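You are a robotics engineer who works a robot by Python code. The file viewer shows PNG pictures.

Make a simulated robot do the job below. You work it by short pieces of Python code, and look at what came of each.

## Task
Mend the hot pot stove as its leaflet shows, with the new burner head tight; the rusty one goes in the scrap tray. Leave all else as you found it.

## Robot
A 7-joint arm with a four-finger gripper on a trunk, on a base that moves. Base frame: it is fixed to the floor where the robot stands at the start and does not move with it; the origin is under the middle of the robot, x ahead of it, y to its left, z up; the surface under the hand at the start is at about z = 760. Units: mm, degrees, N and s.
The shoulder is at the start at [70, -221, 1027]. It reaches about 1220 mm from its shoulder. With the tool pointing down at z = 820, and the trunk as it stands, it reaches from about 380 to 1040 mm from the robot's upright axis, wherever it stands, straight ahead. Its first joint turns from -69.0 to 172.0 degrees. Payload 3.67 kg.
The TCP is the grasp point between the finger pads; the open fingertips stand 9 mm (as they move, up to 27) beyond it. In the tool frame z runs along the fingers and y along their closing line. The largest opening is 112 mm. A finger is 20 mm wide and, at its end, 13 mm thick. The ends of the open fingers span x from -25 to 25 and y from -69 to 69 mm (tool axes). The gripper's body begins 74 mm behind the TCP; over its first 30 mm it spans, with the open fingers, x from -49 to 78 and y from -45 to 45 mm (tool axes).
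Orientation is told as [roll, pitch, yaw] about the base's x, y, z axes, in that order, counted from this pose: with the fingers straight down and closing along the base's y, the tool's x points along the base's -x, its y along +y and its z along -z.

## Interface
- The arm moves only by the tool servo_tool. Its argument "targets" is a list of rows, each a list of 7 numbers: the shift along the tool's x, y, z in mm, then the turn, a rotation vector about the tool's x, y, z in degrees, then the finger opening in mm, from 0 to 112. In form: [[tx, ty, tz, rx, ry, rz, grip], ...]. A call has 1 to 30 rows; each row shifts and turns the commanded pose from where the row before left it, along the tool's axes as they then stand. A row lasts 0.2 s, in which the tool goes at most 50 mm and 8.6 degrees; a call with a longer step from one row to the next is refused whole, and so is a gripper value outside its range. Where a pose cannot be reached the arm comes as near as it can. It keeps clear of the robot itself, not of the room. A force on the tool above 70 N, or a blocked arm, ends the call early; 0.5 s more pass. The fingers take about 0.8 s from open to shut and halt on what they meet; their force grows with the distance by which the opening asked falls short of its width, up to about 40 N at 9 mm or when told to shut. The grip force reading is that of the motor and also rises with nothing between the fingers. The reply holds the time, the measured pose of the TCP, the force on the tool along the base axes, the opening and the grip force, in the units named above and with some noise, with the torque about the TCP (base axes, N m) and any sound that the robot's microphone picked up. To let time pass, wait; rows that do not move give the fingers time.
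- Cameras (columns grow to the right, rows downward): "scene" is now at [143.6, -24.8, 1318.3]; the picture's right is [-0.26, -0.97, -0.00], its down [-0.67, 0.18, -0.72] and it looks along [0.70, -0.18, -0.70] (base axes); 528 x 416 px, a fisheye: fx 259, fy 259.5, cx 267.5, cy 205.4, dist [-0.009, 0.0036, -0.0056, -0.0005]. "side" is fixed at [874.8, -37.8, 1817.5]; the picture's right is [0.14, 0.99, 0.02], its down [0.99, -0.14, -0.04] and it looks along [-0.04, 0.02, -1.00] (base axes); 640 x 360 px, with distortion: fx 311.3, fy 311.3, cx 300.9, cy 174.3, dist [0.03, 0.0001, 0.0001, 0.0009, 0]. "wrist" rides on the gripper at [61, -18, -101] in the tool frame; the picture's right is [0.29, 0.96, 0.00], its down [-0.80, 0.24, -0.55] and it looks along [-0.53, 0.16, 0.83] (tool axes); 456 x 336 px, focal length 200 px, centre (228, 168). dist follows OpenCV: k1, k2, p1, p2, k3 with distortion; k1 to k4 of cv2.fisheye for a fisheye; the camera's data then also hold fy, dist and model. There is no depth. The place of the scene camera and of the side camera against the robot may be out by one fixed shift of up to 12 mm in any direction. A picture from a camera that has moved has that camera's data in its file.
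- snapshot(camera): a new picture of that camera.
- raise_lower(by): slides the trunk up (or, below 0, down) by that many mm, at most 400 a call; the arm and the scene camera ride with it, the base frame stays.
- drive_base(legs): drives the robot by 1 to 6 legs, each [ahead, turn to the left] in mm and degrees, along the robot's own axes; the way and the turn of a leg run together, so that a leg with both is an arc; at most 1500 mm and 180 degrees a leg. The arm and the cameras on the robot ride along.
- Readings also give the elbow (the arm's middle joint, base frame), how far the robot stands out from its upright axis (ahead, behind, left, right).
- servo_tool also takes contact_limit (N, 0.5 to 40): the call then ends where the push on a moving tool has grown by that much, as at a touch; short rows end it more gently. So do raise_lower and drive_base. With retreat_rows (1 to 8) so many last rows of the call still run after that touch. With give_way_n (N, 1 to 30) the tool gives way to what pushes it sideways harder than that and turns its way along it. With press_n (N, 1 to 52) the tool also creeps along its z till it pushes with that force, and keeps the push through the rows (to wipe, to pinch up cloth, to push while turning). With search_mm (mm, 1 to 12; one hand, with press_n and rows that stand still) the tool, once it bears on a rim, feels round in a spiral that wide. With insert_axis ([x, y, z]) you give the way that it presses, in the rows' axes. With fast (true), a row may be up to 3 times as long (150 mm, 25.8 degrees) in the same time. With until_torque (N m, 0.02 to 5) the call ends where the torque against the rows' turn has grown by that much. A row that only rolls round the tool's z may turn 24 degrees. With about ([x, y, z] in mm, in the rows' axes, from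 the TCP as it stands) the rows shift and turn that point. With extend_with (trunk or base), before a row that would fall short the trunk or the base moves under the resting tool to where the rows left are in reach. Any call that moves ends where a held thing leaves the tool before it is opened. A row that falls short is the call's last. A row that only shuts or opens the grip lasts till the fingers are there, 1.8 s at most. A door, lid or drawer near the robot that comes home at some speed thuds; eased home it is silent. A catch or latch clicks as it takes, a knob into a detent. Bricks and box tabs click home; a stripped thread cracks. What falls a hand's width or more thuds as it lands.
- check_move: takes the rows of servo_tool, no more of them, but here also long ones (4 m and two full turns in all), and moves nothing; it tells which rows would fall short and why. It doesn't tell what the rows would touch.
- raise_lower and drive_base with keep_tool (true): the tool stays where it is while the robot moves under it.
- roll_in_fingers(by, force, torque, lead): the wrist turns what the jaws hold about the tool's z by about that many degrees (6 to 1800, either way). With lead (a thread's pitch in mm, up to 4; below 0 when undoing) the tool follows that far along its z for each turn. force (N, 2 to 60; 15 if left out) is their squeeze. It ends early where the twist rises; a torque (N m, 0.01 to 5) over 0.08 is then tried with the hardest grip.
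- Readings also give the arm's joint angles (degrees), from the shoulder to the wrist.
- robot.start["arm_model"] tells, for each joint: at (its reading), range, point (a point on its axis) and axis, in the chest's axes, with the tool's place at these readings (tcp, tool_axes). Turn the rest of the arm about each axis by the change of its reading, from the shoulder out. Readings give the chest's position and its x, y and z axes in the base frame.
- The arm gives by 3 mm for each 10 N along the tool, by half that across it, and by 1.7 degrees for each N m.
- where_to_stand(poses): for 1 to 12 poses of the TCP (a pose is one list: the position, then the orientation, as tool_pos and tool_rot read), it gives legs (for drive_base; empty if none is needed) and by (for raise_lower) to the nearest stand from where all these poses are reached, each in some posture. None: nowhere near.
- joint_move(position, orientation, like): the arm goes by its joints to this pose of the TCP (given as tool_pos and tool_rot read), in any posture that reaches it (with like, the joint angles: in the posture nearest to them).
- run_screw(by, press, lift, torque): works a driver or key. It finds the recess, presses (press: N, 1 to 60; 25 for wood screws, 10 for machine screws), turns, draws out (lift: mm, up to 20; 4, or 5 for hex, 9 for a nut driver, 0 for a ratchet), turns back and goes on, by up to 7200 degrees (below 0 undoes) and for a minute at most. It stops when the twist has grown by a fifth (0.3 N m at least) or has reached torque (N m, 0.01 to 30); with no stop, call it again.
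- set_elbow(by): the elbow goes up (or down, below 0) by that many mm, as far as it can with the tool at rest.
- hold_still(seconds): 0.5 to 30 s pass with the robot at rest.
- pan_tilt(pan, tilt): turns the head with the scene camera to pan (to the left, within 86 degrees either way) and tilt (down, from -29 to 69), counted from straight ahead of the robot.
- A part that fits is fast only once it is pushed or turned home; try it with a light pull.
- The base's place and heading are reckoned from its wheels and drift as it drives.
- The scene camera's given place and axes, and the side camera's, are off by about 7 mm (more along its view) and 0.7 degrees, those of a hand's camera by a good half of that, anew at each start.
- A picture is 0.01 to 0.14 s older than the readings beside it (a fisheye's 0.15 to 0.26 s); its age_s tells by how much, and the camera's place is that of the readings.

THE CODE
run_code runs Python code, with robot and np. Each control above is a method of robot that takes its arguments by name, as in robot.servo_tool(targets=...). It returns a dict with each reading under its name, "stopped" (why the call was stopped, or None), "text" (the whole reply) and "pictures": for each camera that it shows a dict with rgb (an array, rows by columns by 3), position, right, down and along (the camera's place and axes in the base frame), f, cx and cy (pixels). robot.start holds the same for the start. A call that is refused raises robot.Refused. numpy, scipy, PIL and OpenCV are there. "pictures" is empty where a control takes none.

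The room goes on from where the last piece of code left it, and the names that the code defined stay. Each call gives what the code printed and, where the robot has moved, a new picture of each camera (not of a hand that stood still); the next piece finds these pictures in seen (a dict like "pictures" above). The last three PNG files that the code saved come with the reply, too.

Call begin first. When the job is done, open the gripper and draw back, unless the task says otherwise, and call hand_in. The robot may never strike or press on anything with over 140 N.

Request:
begin()

```text
The code runs in /workdir/runs/start0.
t: 0.0
tool_pos: [523.1, 124.9, 984.0]
tool_rot: [-0.1, 0.0, 0.1]
contact_force: [0.1, 0.2, 0.1]
torque: [-0.01, 0.01, -0.04]
opening: 112.0
grasp_force: 0.0
joint angles: [160.7, -4.9, 40.9, 115.2, -12.2, -47.6, 48.6]
elbow: [269.4, -153.2, 1504.9]
trunk travel left (down, up): [-475.0, 365.0]
robot x, y, heading: [1.0, -0.9, 0.0]
stands out: [592.0, 280.0, 300.0, 300.0]
chest position: [0.6, 0.0, 1026.4]
chest axes: [[1.0, 0.0, -0.0001], [0.0, 1.0, 0.0001], [0.0001, -0.0001, 1.0]]
head pan, tilt: [-14.8, 44.0]
at 0 s; pictures: scene, wrist, side
```

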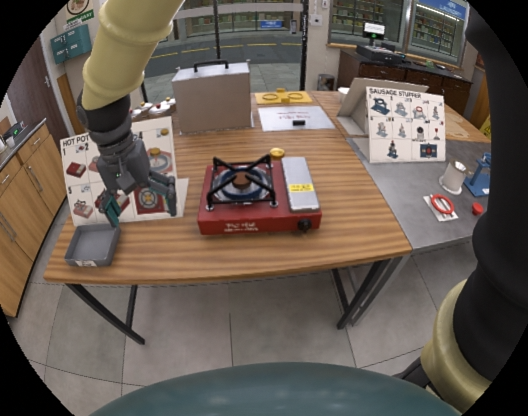

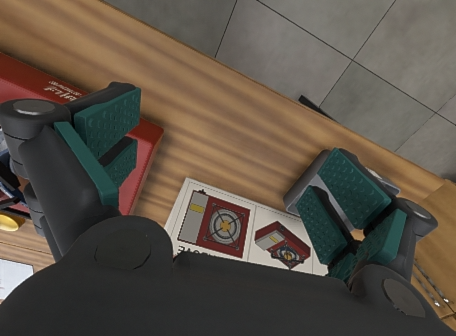

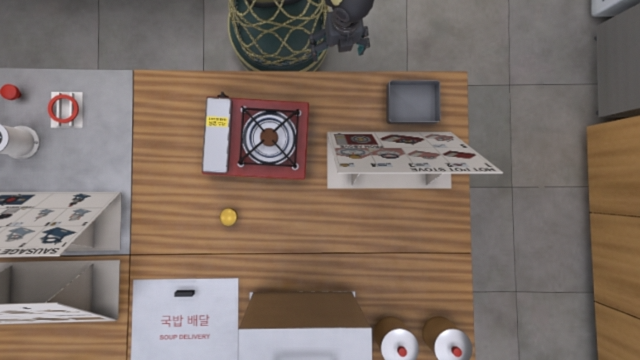

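```python
import cv2, numpy as np
from PIL import Image
print(robot.start.keys())
print(robot.start['arm_model'])
for k,v in robot.start['pictures'].items():
    print(k,{a:b for a,b in v.items() if a!='rgb'})
def up(img,name,s=3,box=None):
    if isinstance(img,dict): img=img['rgb']
    if box: img=img[box[1]:box[3],box[0]:box[2]]
    im=cv2.resize(img,None,fx=s,fy=s,interpolation=cv2.INTER_CUBIC)
    Image.fromarray(im).save(name)
P=robot.start['pictures']
up(P['scene'],'a.png',4,(30,60,360,290))
up(P['side'],'b.png',4,(170,50,520,250))
```

```text
dict_keys(['stopped', 'text', 't', 'tool_pos', 'tool_rot', 'contact_force', 'torque', 'opening', 'grasp_force', 'joint angles', 'elbow', 'trunk travel left (down, up)', 'robot x, y, heading', 'stands out', 'chest position', 'chest axes', 'head pan, tilt', 'pictures', 'arm_model'])
{'at': [160.67, -4.9, 40.93, 115.2, -12.2, -47.58, 48.62], 'range': [[-66.0, 170.0], [-23.0, 147.0], [-147.0, 147.0], [2.0, 144.0], [-164.0, 164.0], [-115.0, 115.0], [-172.0, 172.0]], 'point': [[69.9, -136.0, 0.1], [69.9, -221.4, 0.1], [121.3, -208.0, 146.8], [266.7, -153.0, 477.9], [363.4, -54.9, 400.7], [522.7, 125.9, 180.6], [522.7, 125.9, 125.6]], 'axis': [[0.0, -1.0, 0.0001], [0.9436, 0.0, -0.331], [0.3298, 0.0855, 0.9402], [-0.6395, 0.7528, 0.1558], [0.4879, 0.5541, -0.6744], [0.7506, -0.6607, 0.0002], [0.0003, 0.0, -1.0]], 'slides': [False, False, False, False, False, False, False], 'tcp': [522.7, 125.9, -40.9], 'tool_axes': [[-1.0, -0.0005, -0.0003], [-0.0005, 1.0, 0.0], [0.0003, 0.0, -1.0]]}
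scene {'position': array([ 143.6,  -24.8, 1318.3]), 'right': array([-2.550e-01, -9.669e-01, -1.000e-04]), 'down': array([-0.6721,  0.1773, -0.7189]), 'along': array([ 0.6951, -0.1833, -0.6951]), 'f': 259.0, 'cx': 267.5, 'cy': 205.4, 'fy': 259.5, 'dist': array([-0.009 ,  0.0036, -0.0056, -0.0005]), 'model': 'fisheye', 'age_s': 0.203}
wrist {'position': array([ 462.8,  107.7, 1086.9]), 'right': array([-0.2896,  0.9572,  0.0015]), 'down': array([0.7971, 0.2403, 0.5539]), 'along': array([ 0.5299,  0.1616, -0.8325]), 'f': 199.9, 'cx': 228.0, 'cy': 168.0, 'age_s': 0.026}
side {'position': array([ 874.8,  -37.8, 1817.5]), 'right': array([0.1374, 0.9904, 0.0151]), 'down': array([ 0.9898, -0.1368, -0.0391]), 'along': array([-0.0366,  0.0203, -0.9991]), 'f': 311.3, 'cx': 300.9, 'cy': 174.3, 'fy': 311.3, 'dist': array([0.03  , 0.0001, 0.0001, 0.0009, 0.    ]), 'model': 'radial', 'age_s': 0.023}
at 0 s; pictures: a.png, b.png
```

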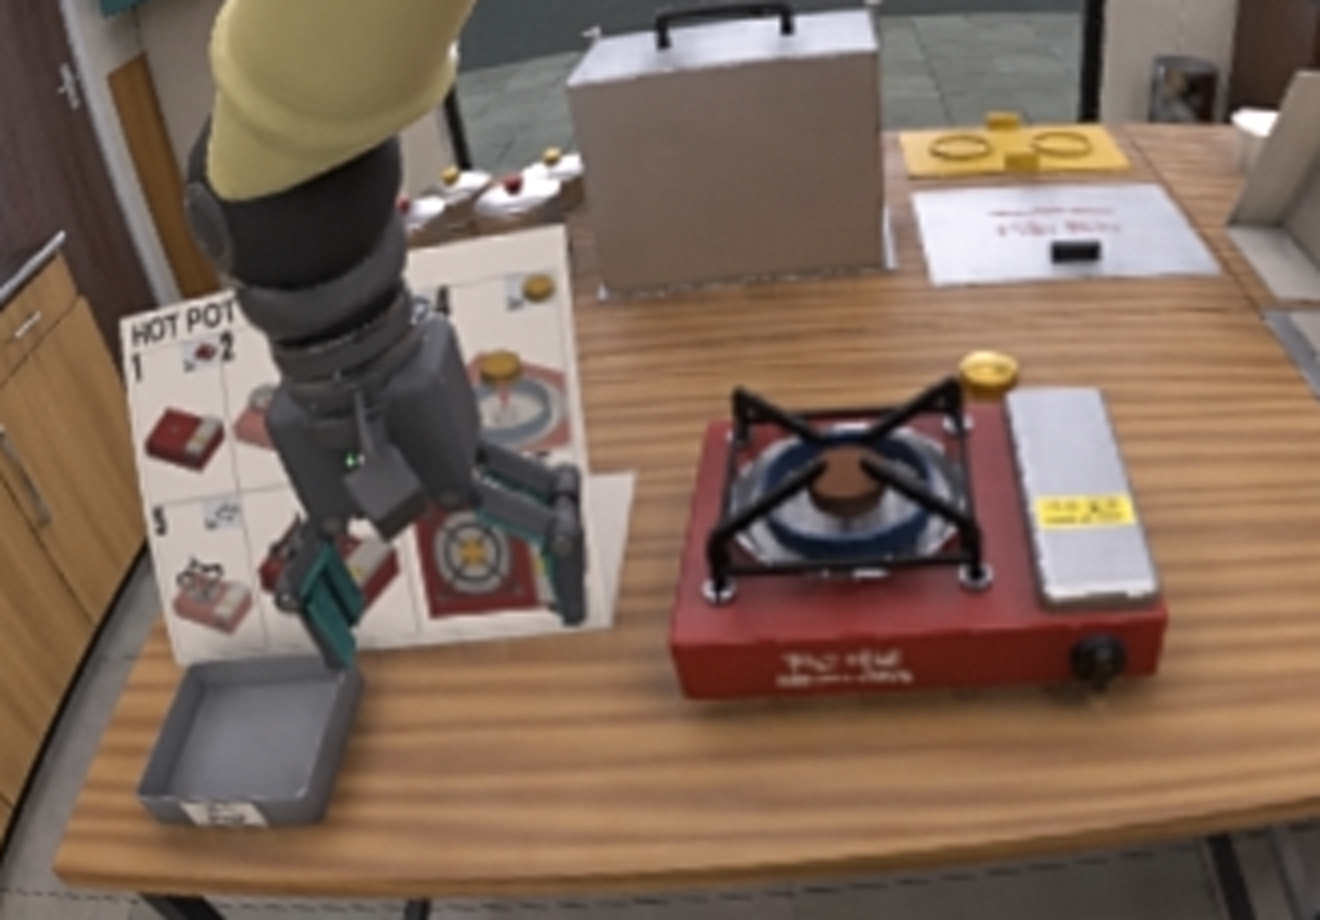

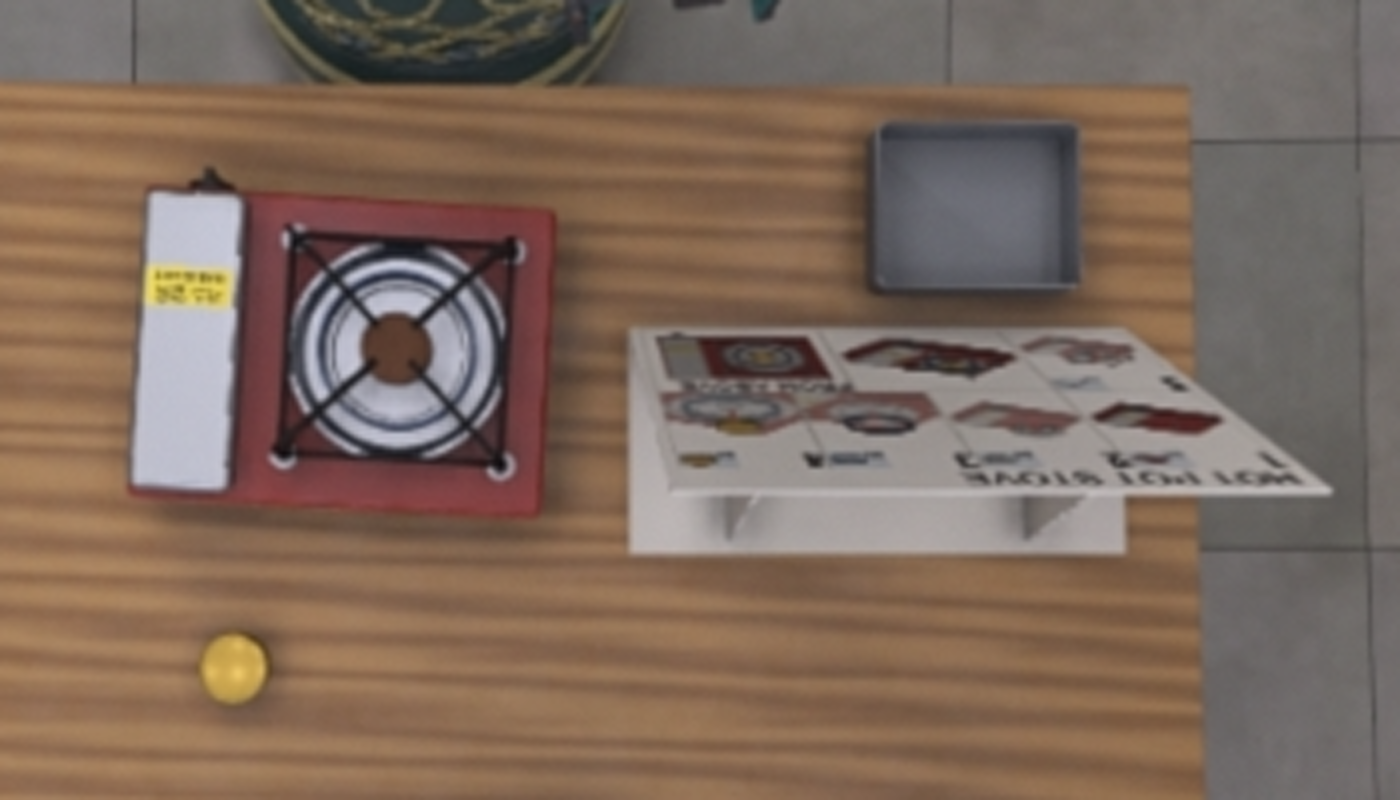

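```python
from scipy.spatial.transform import Rotation as Rot
R0=np.diag([-1.,1,-1])
def rpy2R(r): return Rot.from_euler('xyz',r,degrees=True).as_matrix()@R0
def R2rpy(R): return Rot.from_matrix(R@R0.T).as_euler('xyz',degrees=True)
def Kof(c): return np.array([[c['f'],0,c['cx']],[0,c.get('fy',c['f']),c['cy']],[0,0,1.]])
def Rc(c):
    M=np.stack([c['right'],c['down'],c['along']],1); u,s,vt=np.linalg.svd(M); return u@vt
def ray(c,uv):
    p=np.array(uv,float).reshape(1,1,2)
    if c.get('model')=='fisheye': n=cv2.fisheye.undistortPoints(p,Kof(c),np.array(c['dist'],float))[0,0]
    elif 'dist' in c: n=cv2.undistortPoints(p,Kof(c),np.array(c['dist'],float))[0,0]
    else: n=(p[0,0]-[c['cx'],c['cy']])/c['f']
    d=Rc(c)@np.array([n[0],n[1],1.]); return np.array(c['position'],float),d/np.linalg.norm(d)
def proj(c,X):
    X=np.array(X,float).reshape(-1,3); q=(X-c['position'])@Rc(c)
    if c.get('model')=='fisheye': r=cv2.fisheye.projectPoints(q.reshape(-1,1,3),np.zeros(3),np.zeros(3),Kof(c),np.array(c['dist'],float))[0]
    else: r=cv2.projectPoints(q.reshape(-1,1,3),np.zeros(3),np.zeros(3),Kof(c),np.array(c.get('dist',np.zeros(5)),float))[0]
    return r.reshape(-1,2)
def onz(c,uv,z):
    o,d=ray(c,uv); return o+d*(z-o[2])/d[2]
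def tri(obs):
    A=np.zeros((3,3));b=np.zeros(3);rs=[ray(c,uv) for c,uv in obs]
    for o,d in rs:
        M=np.eye(3)-np.outer(d,d);A+=M;b+=M@o
    X=np.linalg.solve(A,b)
    return X,[round(float(np.linalg.norm(np.cross(X-o,d))),1) for o,d in rs]
np.set_printoptions(precision=1,suppress=True)
S=P['side'];C=P['scene']
def sb(x,y): return (170+(x+.5)/4-.5,50+(y+.5)/4-.5)
def sa(x,y): return (30+(x+.5)/4-.5,60+(y+.5)/4-.5)
for n,a,b in [('new',(990,368),(235,668)),('old',(846,468),(397,347)),('leafTL',(122,318),(1333,491)),('leafTR',(563,226),(672,491)),('leafBR',(612,626),(632,328)),('leafBL',(176,665),(1124,329)),('tray fl',(138,795),(1080,124)),('tray br',(360,655),(876,290)),('stove fl',(672,640),(555,212)),('stove fr',(1165,612),(148,187)),('tablecorner',(55,872),(1188,88)),('foot fl',(718,592),(515,250)),('foot fr',(976,577),(292,237))]:
    print(n,tri([(C,sa(*a)),(S,sb(*b))]))
```

```text
new (array([ 941.4, -271.4,  793.5]), [1.3, 1.3])
old (array([713.3, -99. , 878.5]), [0.1, 0.1])
leafTL (array([ 910.5,  483.3, 1031.6]), [0.7, 0.7])
leafTR (array([ 853.7,   72.9, 1033. ]), [2.2, 2.2])
leafBR (array([706.5,  91.2, 775.7]), [1.2, 1.2])
leafBL (array([763.4, 504.6, 771.1]), [0.4, 0.4])
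tray fl (array([595.1, 475.8, 803.3]), [1.4, 1.4])
tray br (array([706.1, 293.4, 794.9]), [1.1, 1.1])
stove fl (array([617.1,  36.7, 839.8]), [0.0, 0.0])
stove fr (array([ 556.6, -277.2,  843.9]), [0.1, 0.1])
tablecorner (array([565.3, 593.5, 761.1]), [0.6, 0.6])
foot fl (array([644.8,   1.5, 848.2]), [0.6, 0.6])
foot fr (array([ 612.7, -167.6,  850.8]), [2.6, 2.6])
at 0 s; pictures: none, as the robot has not moved
```

```python
st=robot.start
def pose(): return np.array(st['tool_pos'],float),rpy2R(st['tool_rot'])
def brief(r):
    print({k:r.get(k) for k in ['t','tool_pos','tool_rot','contact_force','torque','opening','grasp_force','joint angles','stopped']})
def mkrows(p1,R1,g,step=40,astep=7,p0=None,Rs=None,nmin=1):
    if p0 is None: p0,Rs=pose()
    p1=np.array(p1,float)
    rv=Rot.from_matrix(Rs.T@R1).as_rotvec()
    n=int(max(nmin,np.ceil(np.linalg.norm(p1-p0)/step),np.ceil(np.degrees(np.linalg.norm(rv))/astep)))
    rows=[];R=Rs.copy();dR=Rot.from_rotvec(rv/n).as_matrix()
    for i in range(n):
        rows.append([*(R.T@((p1-p0)/n)),*np.degrees(rv/n),g]);R=R@dR
    return [[float(x) for x in r] for r in rows]
GR=112
def servo(rows,**kw):
    global st
    for i in range(0,len(rows),30):
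        st=robot.servo_tool(targets=rows[i:i+30],**kw)
        if st['stopped']: break
    return st
def goto(p,R=None,g=None,step=40,astep=7,q=False,**kw):
    global GR
    if g is not None: GR=g
    if R is None: R=pose()[1]
    R=np.array(R,float)
    if R.shape==(3,): R=rpy2R(R)
    r=servo(mkrows(p,R,GR,step,astep),**kw)
    if not q: brief(r)
    return r
def chk(p,R):
    R=np.array(R,float)
    if R.shape==(3,): R=rpy2R(R)
    rows=mkrows(p,R,GR,50,8.5)
    if len(rows)>30: rows=mkrows(p,R,GR,100,17)
    print(robot.check_move(targets=rows)['text'])
def snap(cam):
    return robot.snapshot(camera=cam)['pictures'][cam]
CAMT=np.array([61,-18,-101.])
Rl=rpy2R([0,-40,-20])
print(Rl)
cam=np.array([808,288,903])+280*np.array([-0.86,0.12,0.5])
p=cam-Rl@CAMT
print(p)
chk(p,Rl)
```

```text
[[-0.7  0.3  0.6]
 [ 0.3  0.9 -0.2]
 [-0.6  0.  -0.8]]
[ 678.3  300.3 1004.8]
every row is in reach
at 0 s; pictures: scene, wrist, side
```

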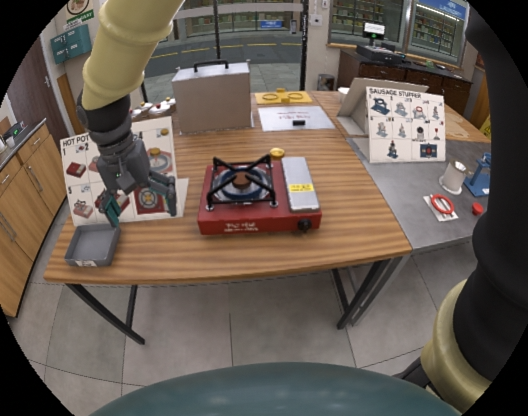

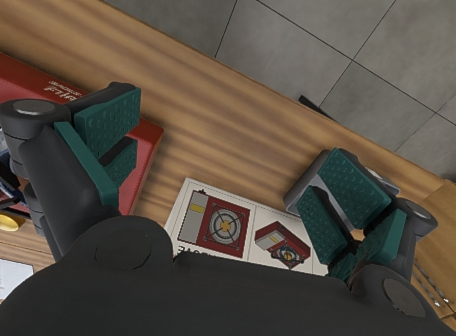

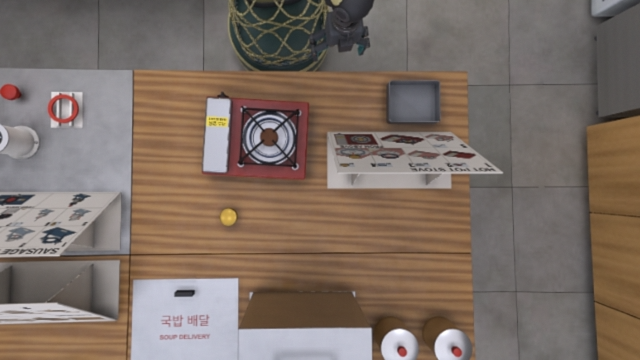

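```python
Rl=rpy2R([0,-45,-15])
goto([680,295,1020],Rl)
TL=np.array([910.5,483.3,1031.6]);TR=np.array([853.7,72.9,1033.]);BR=np.array([706.5,91.2,775.7]);BL=np.array([763.4,504.6,771.1])
def rect(c,name,s=3.2,box=(-.03,-.03,1.03,1.03)):
    W=int(415*s*(box[2]-box[0]));H=int(297*s*(box[3]-box[1]))
    u,v=np.meshgrid(np.linspace(box[0],box[2],W),np.linspace(box[1],box[3],H))
    X=TL+u[...,None]*(TR-TL)+v[...,None]*(BL-TL)
    uv=proj(c,X.reshape(-1,3)).reshape(H,W,2).astype(np.float32)
    im=cv2.remap(c['rgb'],uv[...,0],uv[...,1],cv2.INTER_CUBIC)
    if name: Image.fromarray(im).save(name)
    return im
w=snap('wrist');rect(w,'a.png')
```

```text
{'t': 4.1, 'tool_pos': [680.3, 295.7, 1019.1], 'tool_rot': [0.2, -45.0, -15.1], 'contact_force': [-0.3, -0.1, -0.1], 'torque': [0.03, 0.01, 0.04], 'opening': 112.0, 'grasp_force': 0.1, 'joint angles': [138.3, -12.2, 62.0, 93.8, -84.6, -71.1, 113.9], 'stopped': None}
at 4 s; pictures: scene, wrist, side, a.png
```

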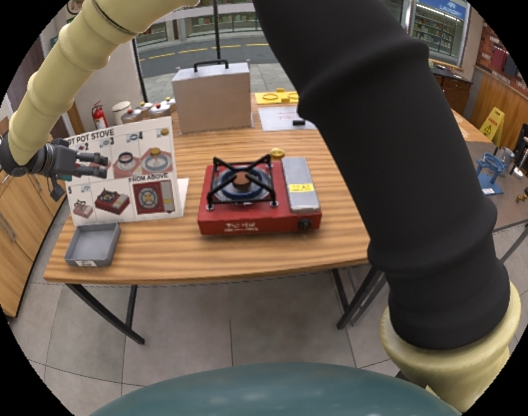

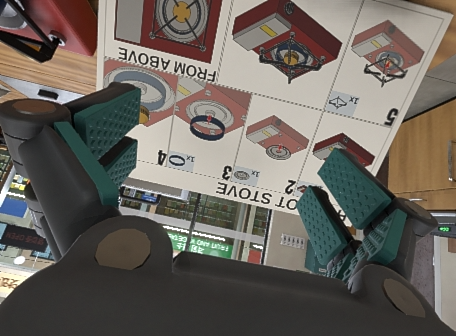

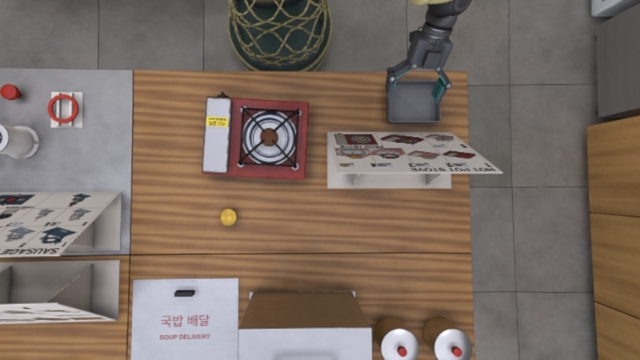

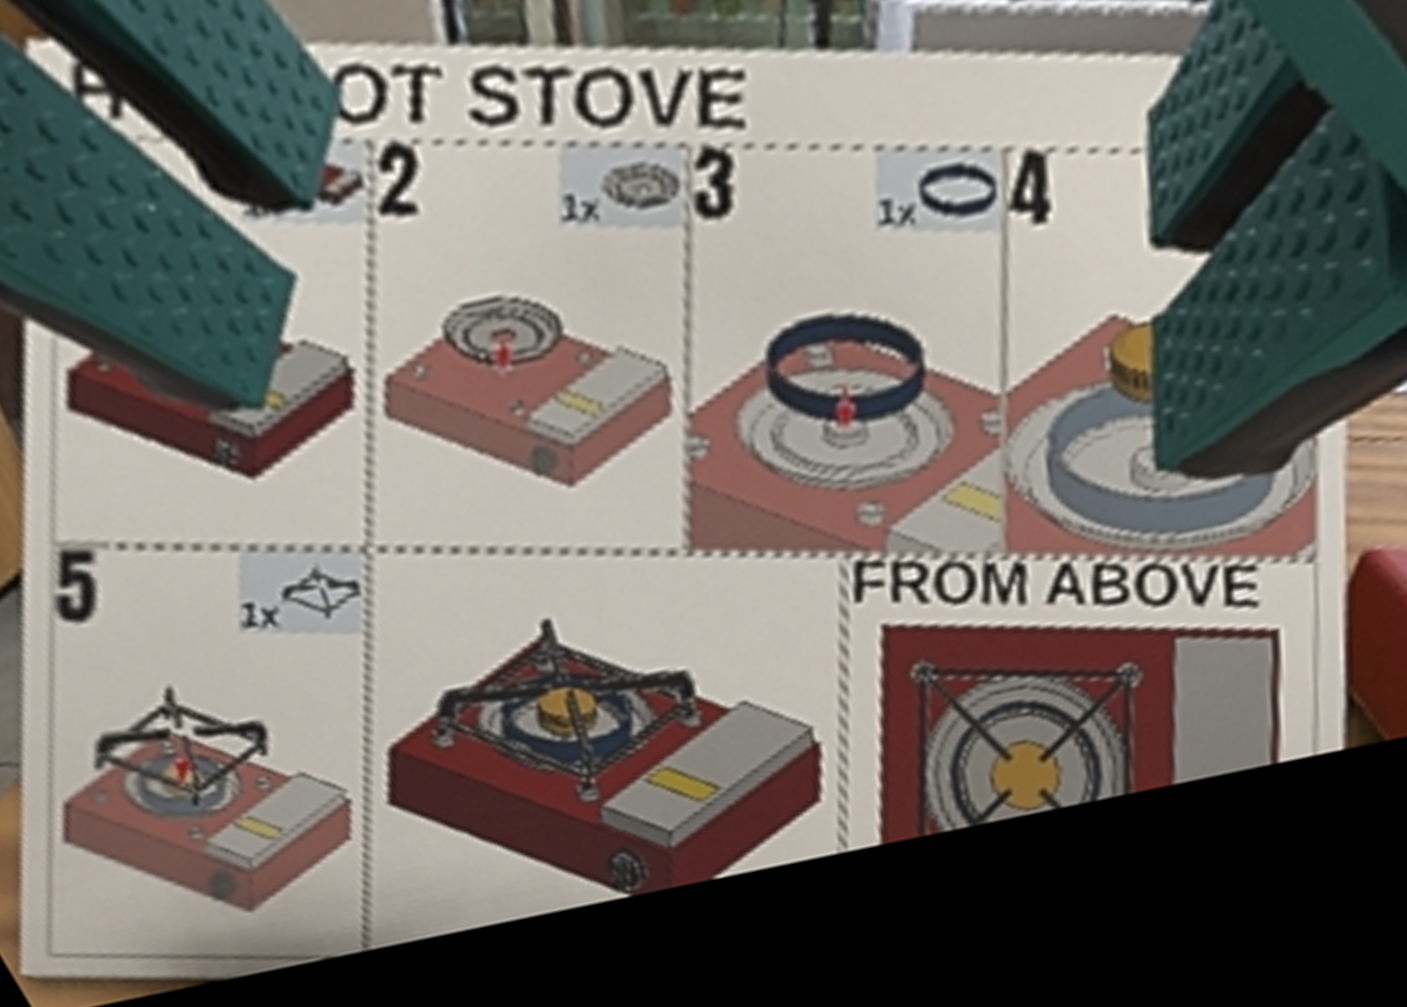

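```python
goto([755,160,1020],rpy2R([0,-42,-15]))
w=snap('wrist');rect(w,'a.png',5,(.4,0,1.02,.7))
goto([705,190,935],rpy2R([0,-42,-15]))
w=snap('wrist');rect(w,'b.png',4.5,(.2,.4,1.02,1.02))
```

```text
{'t': 5.3, 'tool_pos': [753.5, 161.8, 1024.7], 'tool_rot': [0.3, -42.1, -15.0], 'contact_force': [-0.1, -0.5, 0.6], 'torque': [-0.02, -0.05, 0.0], 'opening': 112.0, 'grasp_force': 0.1, 'joint angles': [137.2, 1.2, 56.5, 99.6, -88.1, -65.9, 107.1], 'stopped': None}
{'t': 6.4, 'tool_pos': [703.4, 188.6, 933.2], 'tool_rot': [-0.4, -41.8, -14.8], 'contact_force': [-0.6, 0.0, -0.3], 'torque': [0.02, 0.01, 0.02], 'opening': 112.0, 'grasp_force': 0.0, 'joint angles': [134.2, -4.3, 55.0, 104.7, -92.4, -64.8, 119.1], 'stopped': None}
at 6 s; pictures: scene, wrist, side, a.png, b.png
```

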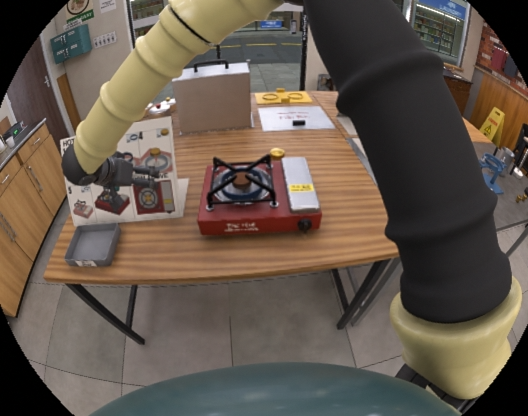

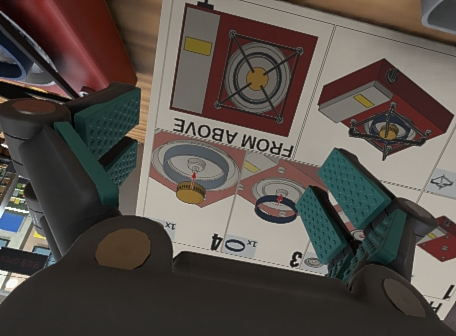

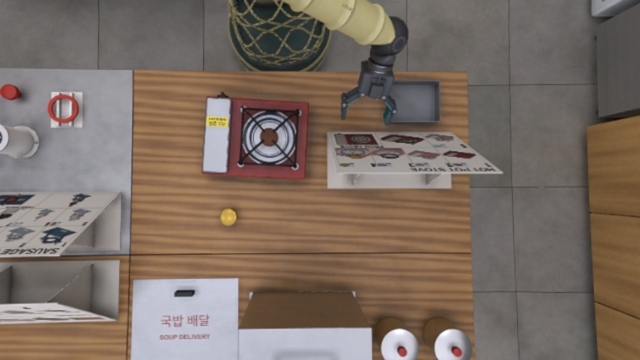

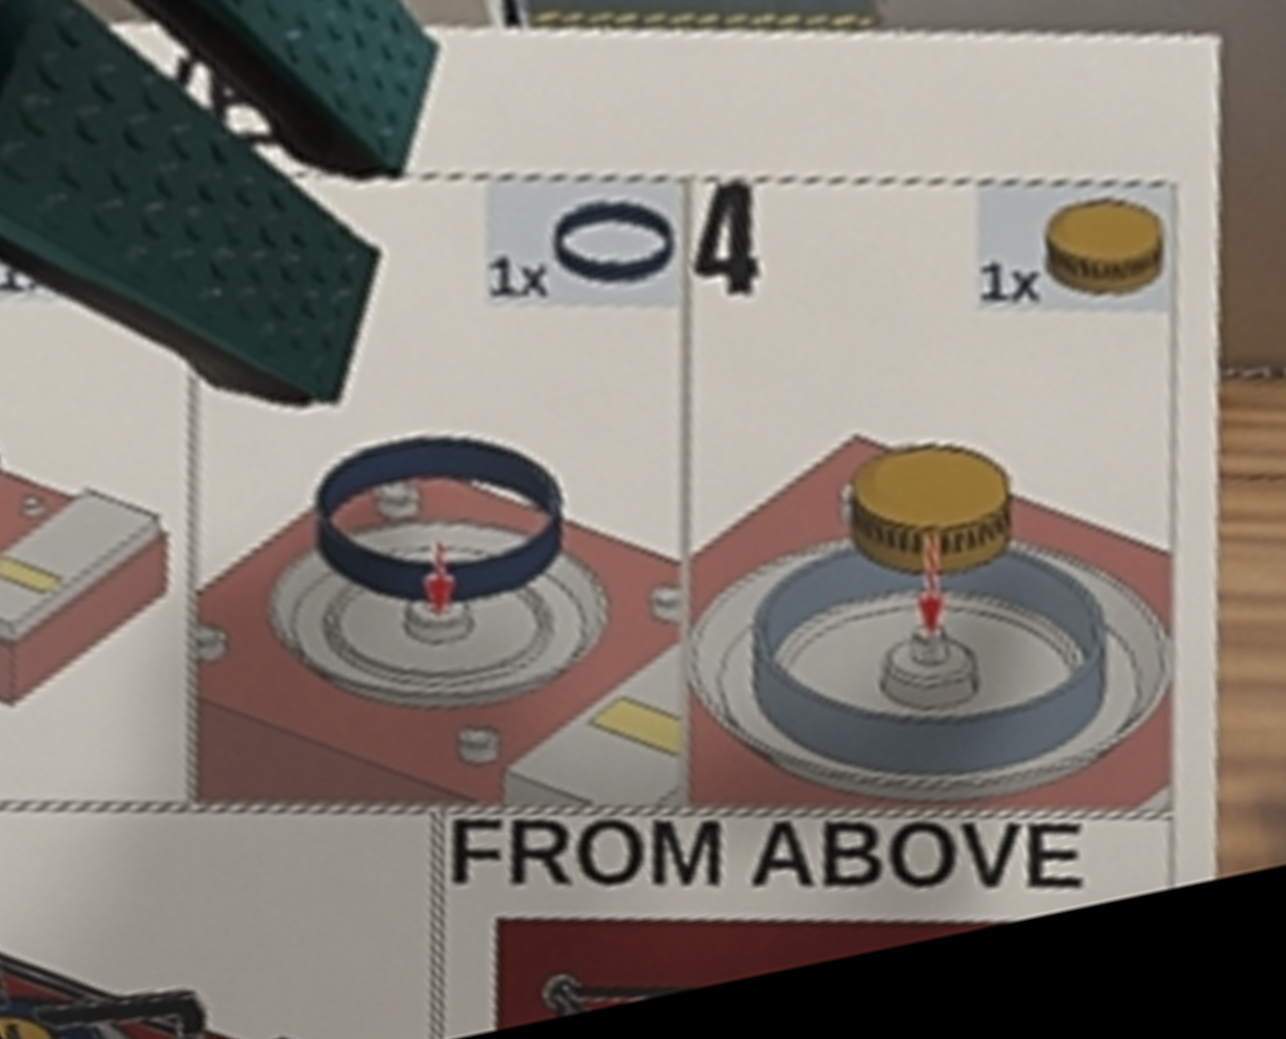

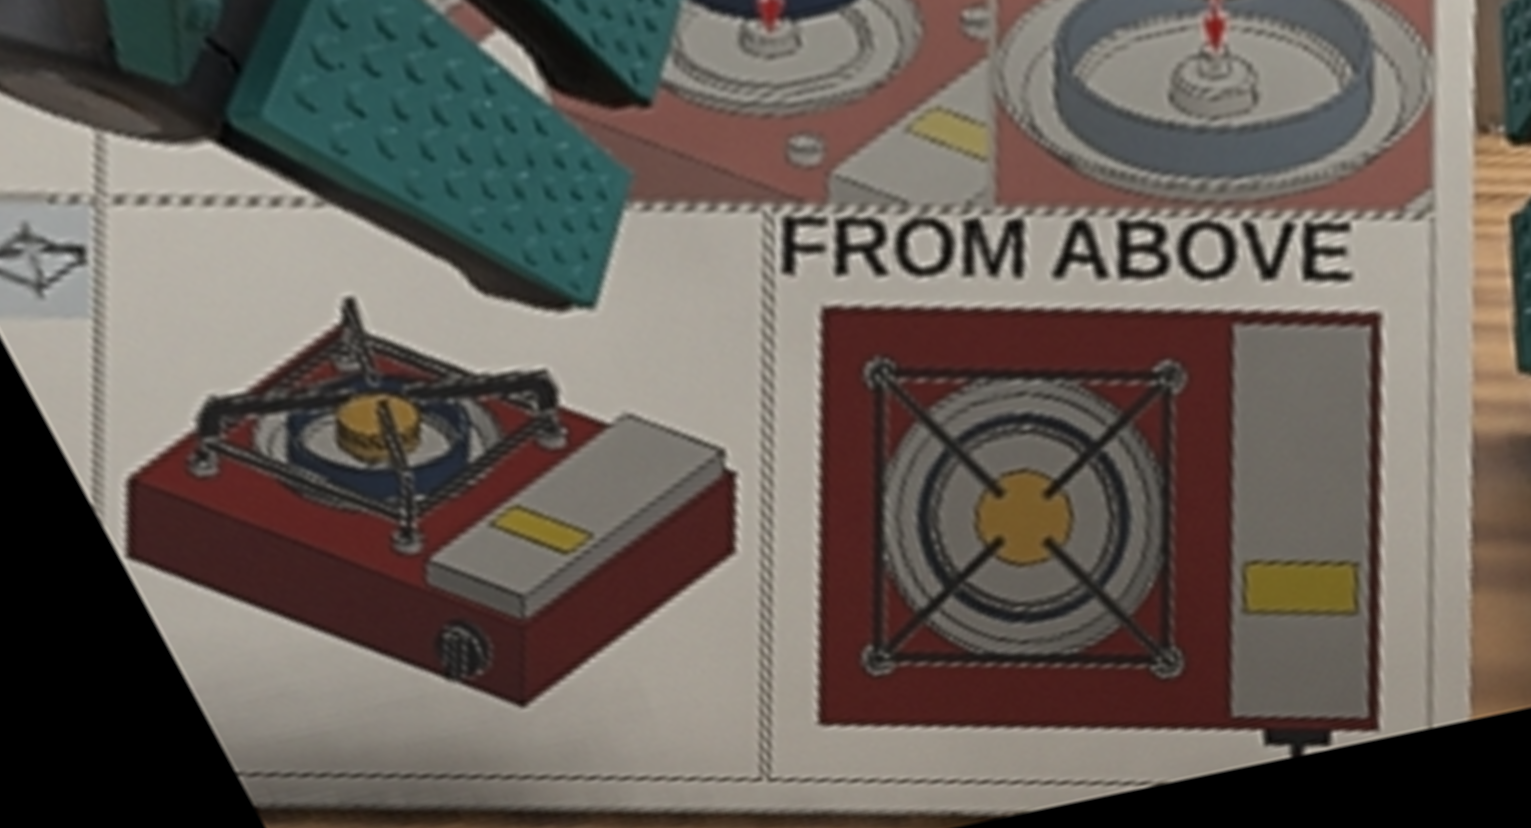

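```python
goto([640,150,1030],rpy2R([0,-25,-12]))
V={}
goto([690,-95,1010],rpy2R([0,10,-10]))
robot.hold_still(seconds=0.5)
V['s1']=snap('wrist');up(V['s1'],'a.png',3)
goto([640,-90,960],rpy2R([0,-10,-10]))
robot.hold_still(seconds=0.5)
V['s2']=snap('wrist');up(V['s2'],'b.png',3)
```

```text
{'t': 7.6, 'tool_pos': [640.4, 148.4, 1032.3], 'tool_rot': [0.0, -25.0, -12.1], 'contact_force': [0.7, 0.5, 0.4], 'torque': [-0.07, 0.05, 0.02], 'opening': 112.0, 'grasp_force': 0.1, 'joint angles': [137.4, 8.8, 65.0, 107.5, -72.9, -69.3, 100.7], 'stopped': None}
{'t': 9.5, 'tool_pos': [689.4, -97.0, 1007.7], 'tool_rot': [0.3, 10.0, -10.2], 'contact_force': [-0.3, -0.4, 0.0], 'torque': [-0.03, -0.03, 0.01], 'opening': 112.0, 'grasp_force': 0.1, 'joint angles': [126.0, 34.4, 63.8, 100.4, -52.4, -85.4, 66.3], 'stopped': None}
{'t': 11.1, 'tool_pos': [641.5, -87.9, 960.7], 'tool_rot': [-0.1, -10.3, -10.1], 'contact_force': [-0.6, -0.2, -0.5], 'torque': [0.0, 0.01, 0.01], 'opening': 112.0, 'grasp_force': 0.1, 'joint angles': [132.1, 35.9, 59.0, 119.1, -72.5, -70.9, 82.9], 'stopped': None}
at 12 s; pictures: scene, wrist, side, a.png, b.png
```

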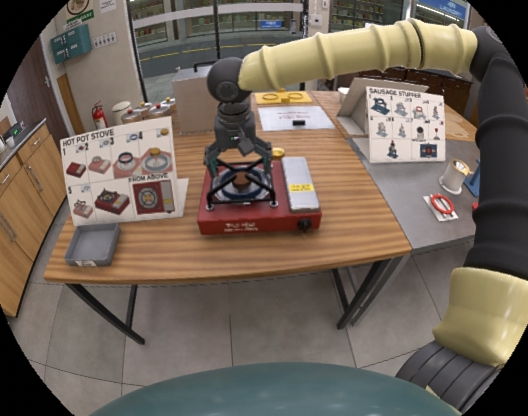

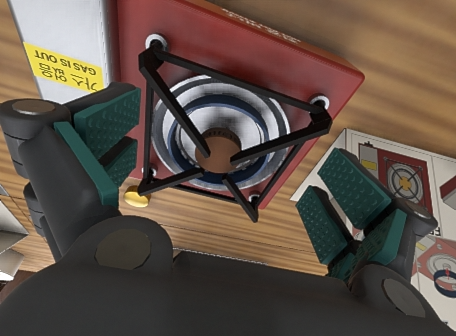

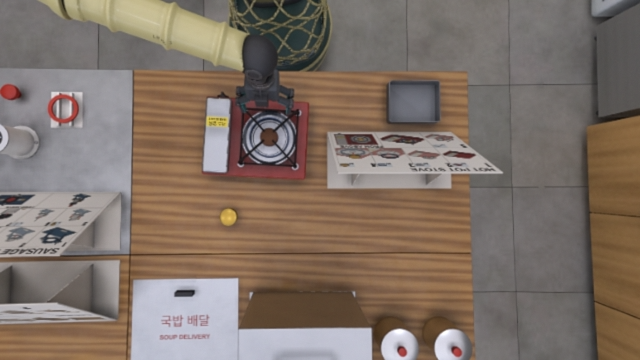

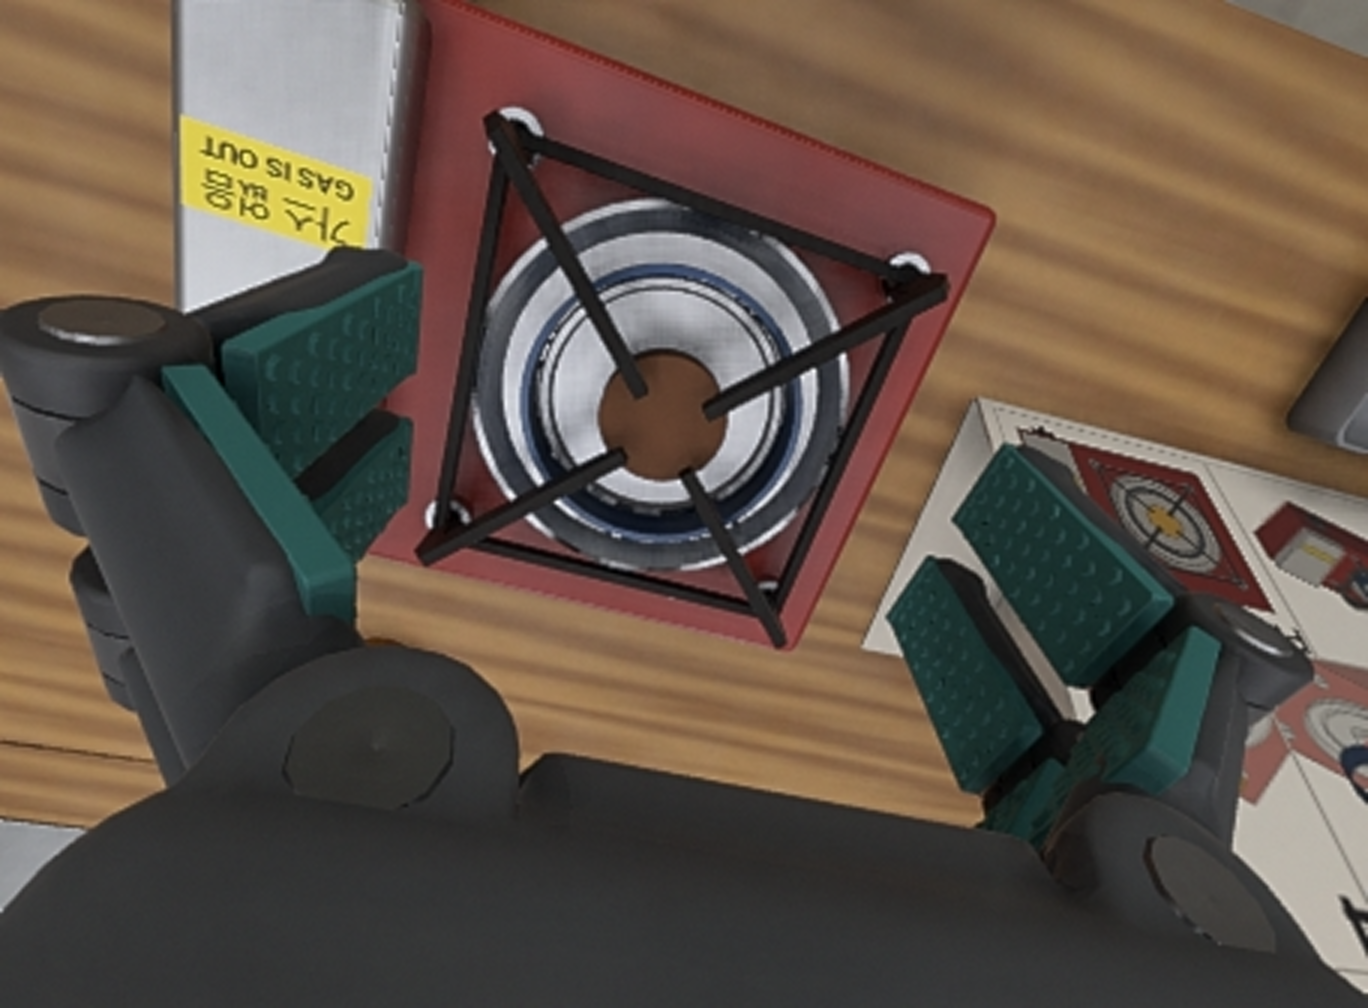

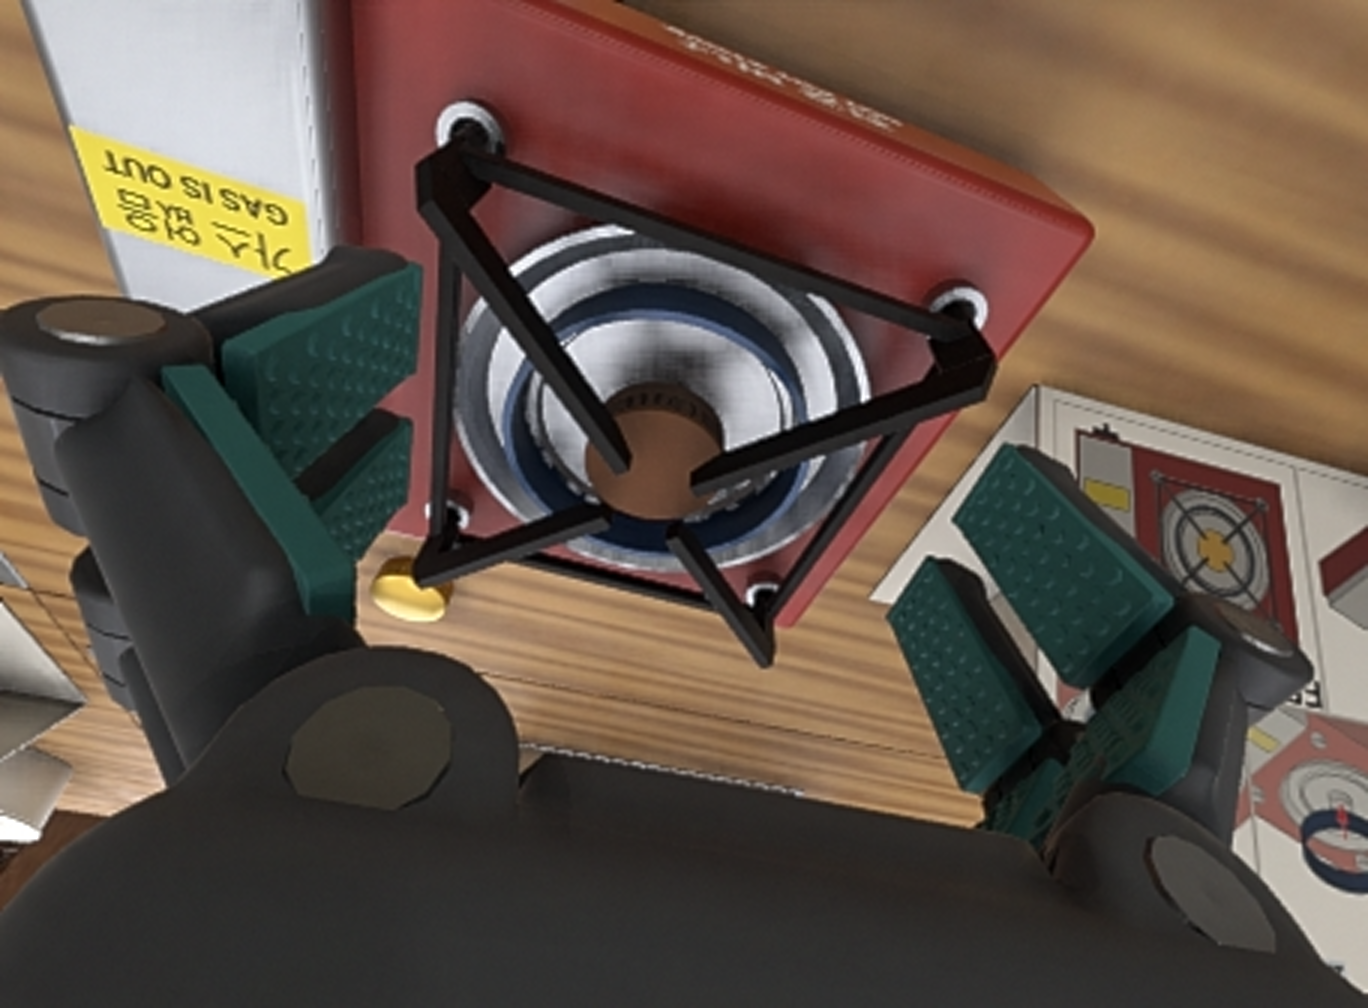

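```python
def look(name,f=None,s=3):
    global st
    st=robot.hold_still(seconds=0.5)
    V[name]=snap('wrist');V[name]['tp']=np.array(st['tool_pos']);V[name]['tR']=rpy2R(st['tool_rot'])
    if f: up(V[name],f,s)
    return V[name]
goto([690,-125,965],rpy2R([0,0,35]));look('s3','a.png')
goto([700,-75,965],rpy2R([0,0,-55]));look('s4','b.png')
chk([590,-75,925],rpy2R([0,-35,-10]))
goto([590,-75,965],rpy2R([0,-10,-10]))
goto([590,-75,915],rpy2R([0,-35,-10]));look('s5','c.png')
```

```text
{'t': 13.5, 'tool_pos': [690.3, -123.5, 962.7], 'tool_rot': [-0.2, 0.2, 35.3], 'contact_force': [0.0, 0.4, 0.0], 'torque': [-0.01, 0.03, 0.0], 'opening': 112.0, 'grasp_force': 0.0, 'joint angles': [124.4, 38.9, 64.2, 107.9, -65.6, -80.3, 25.5], 'stopped': None}
{'t': 17.0, 'tool_pos': [700.3, -75.1, 965.3], 'tool_rot': [-0.2, 0.1, -55.0], 'contact_force': [-0.5, -0.5, -0.3], 'torque': [-0.03, 0.01, -0.01], 'opening': 112.0, 'grasp_force': 0.1, 'joint angles': [131.9, 29.3, 53.6, 104.9, -56.6, -71.3, 113.1], 'stopped': None}
every row is in reach
{'t': 19.3, 'tool_pos': [588.7, -77.9, 969.0], 'tool_rot': [0.2, -10.2, -9.9], 'contact_force': [-0.3, 0.7, -0.5], 'torque': [-0.03, 0.03, 0.04], 'opening': 112.0, 'grasp_force': 0.0, 'joint angles': [136.7, 35.7, 57.9, 125.0, -70.1, -68.9, 86.8], 'stopped': None}
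{'t': 20.5, 'tool_pos': [590.2, -74.2, 910.3], 'tool_rot': [0.0, -35.0, -10.5], 'contact_force': [1.1, -0.1, -0.1], 'torque': [-0.01, 0.02, 0.01], 'opening': 112.0, 'grasp_force': 0.0, 'joint angles': [137.7, 29.0, 50.6, 137.1, -105.3, -65.0, 116.5], 'stopped': None}
at 21 s; pictures: scene, wrist, side, a.png, b.png, c.png
```

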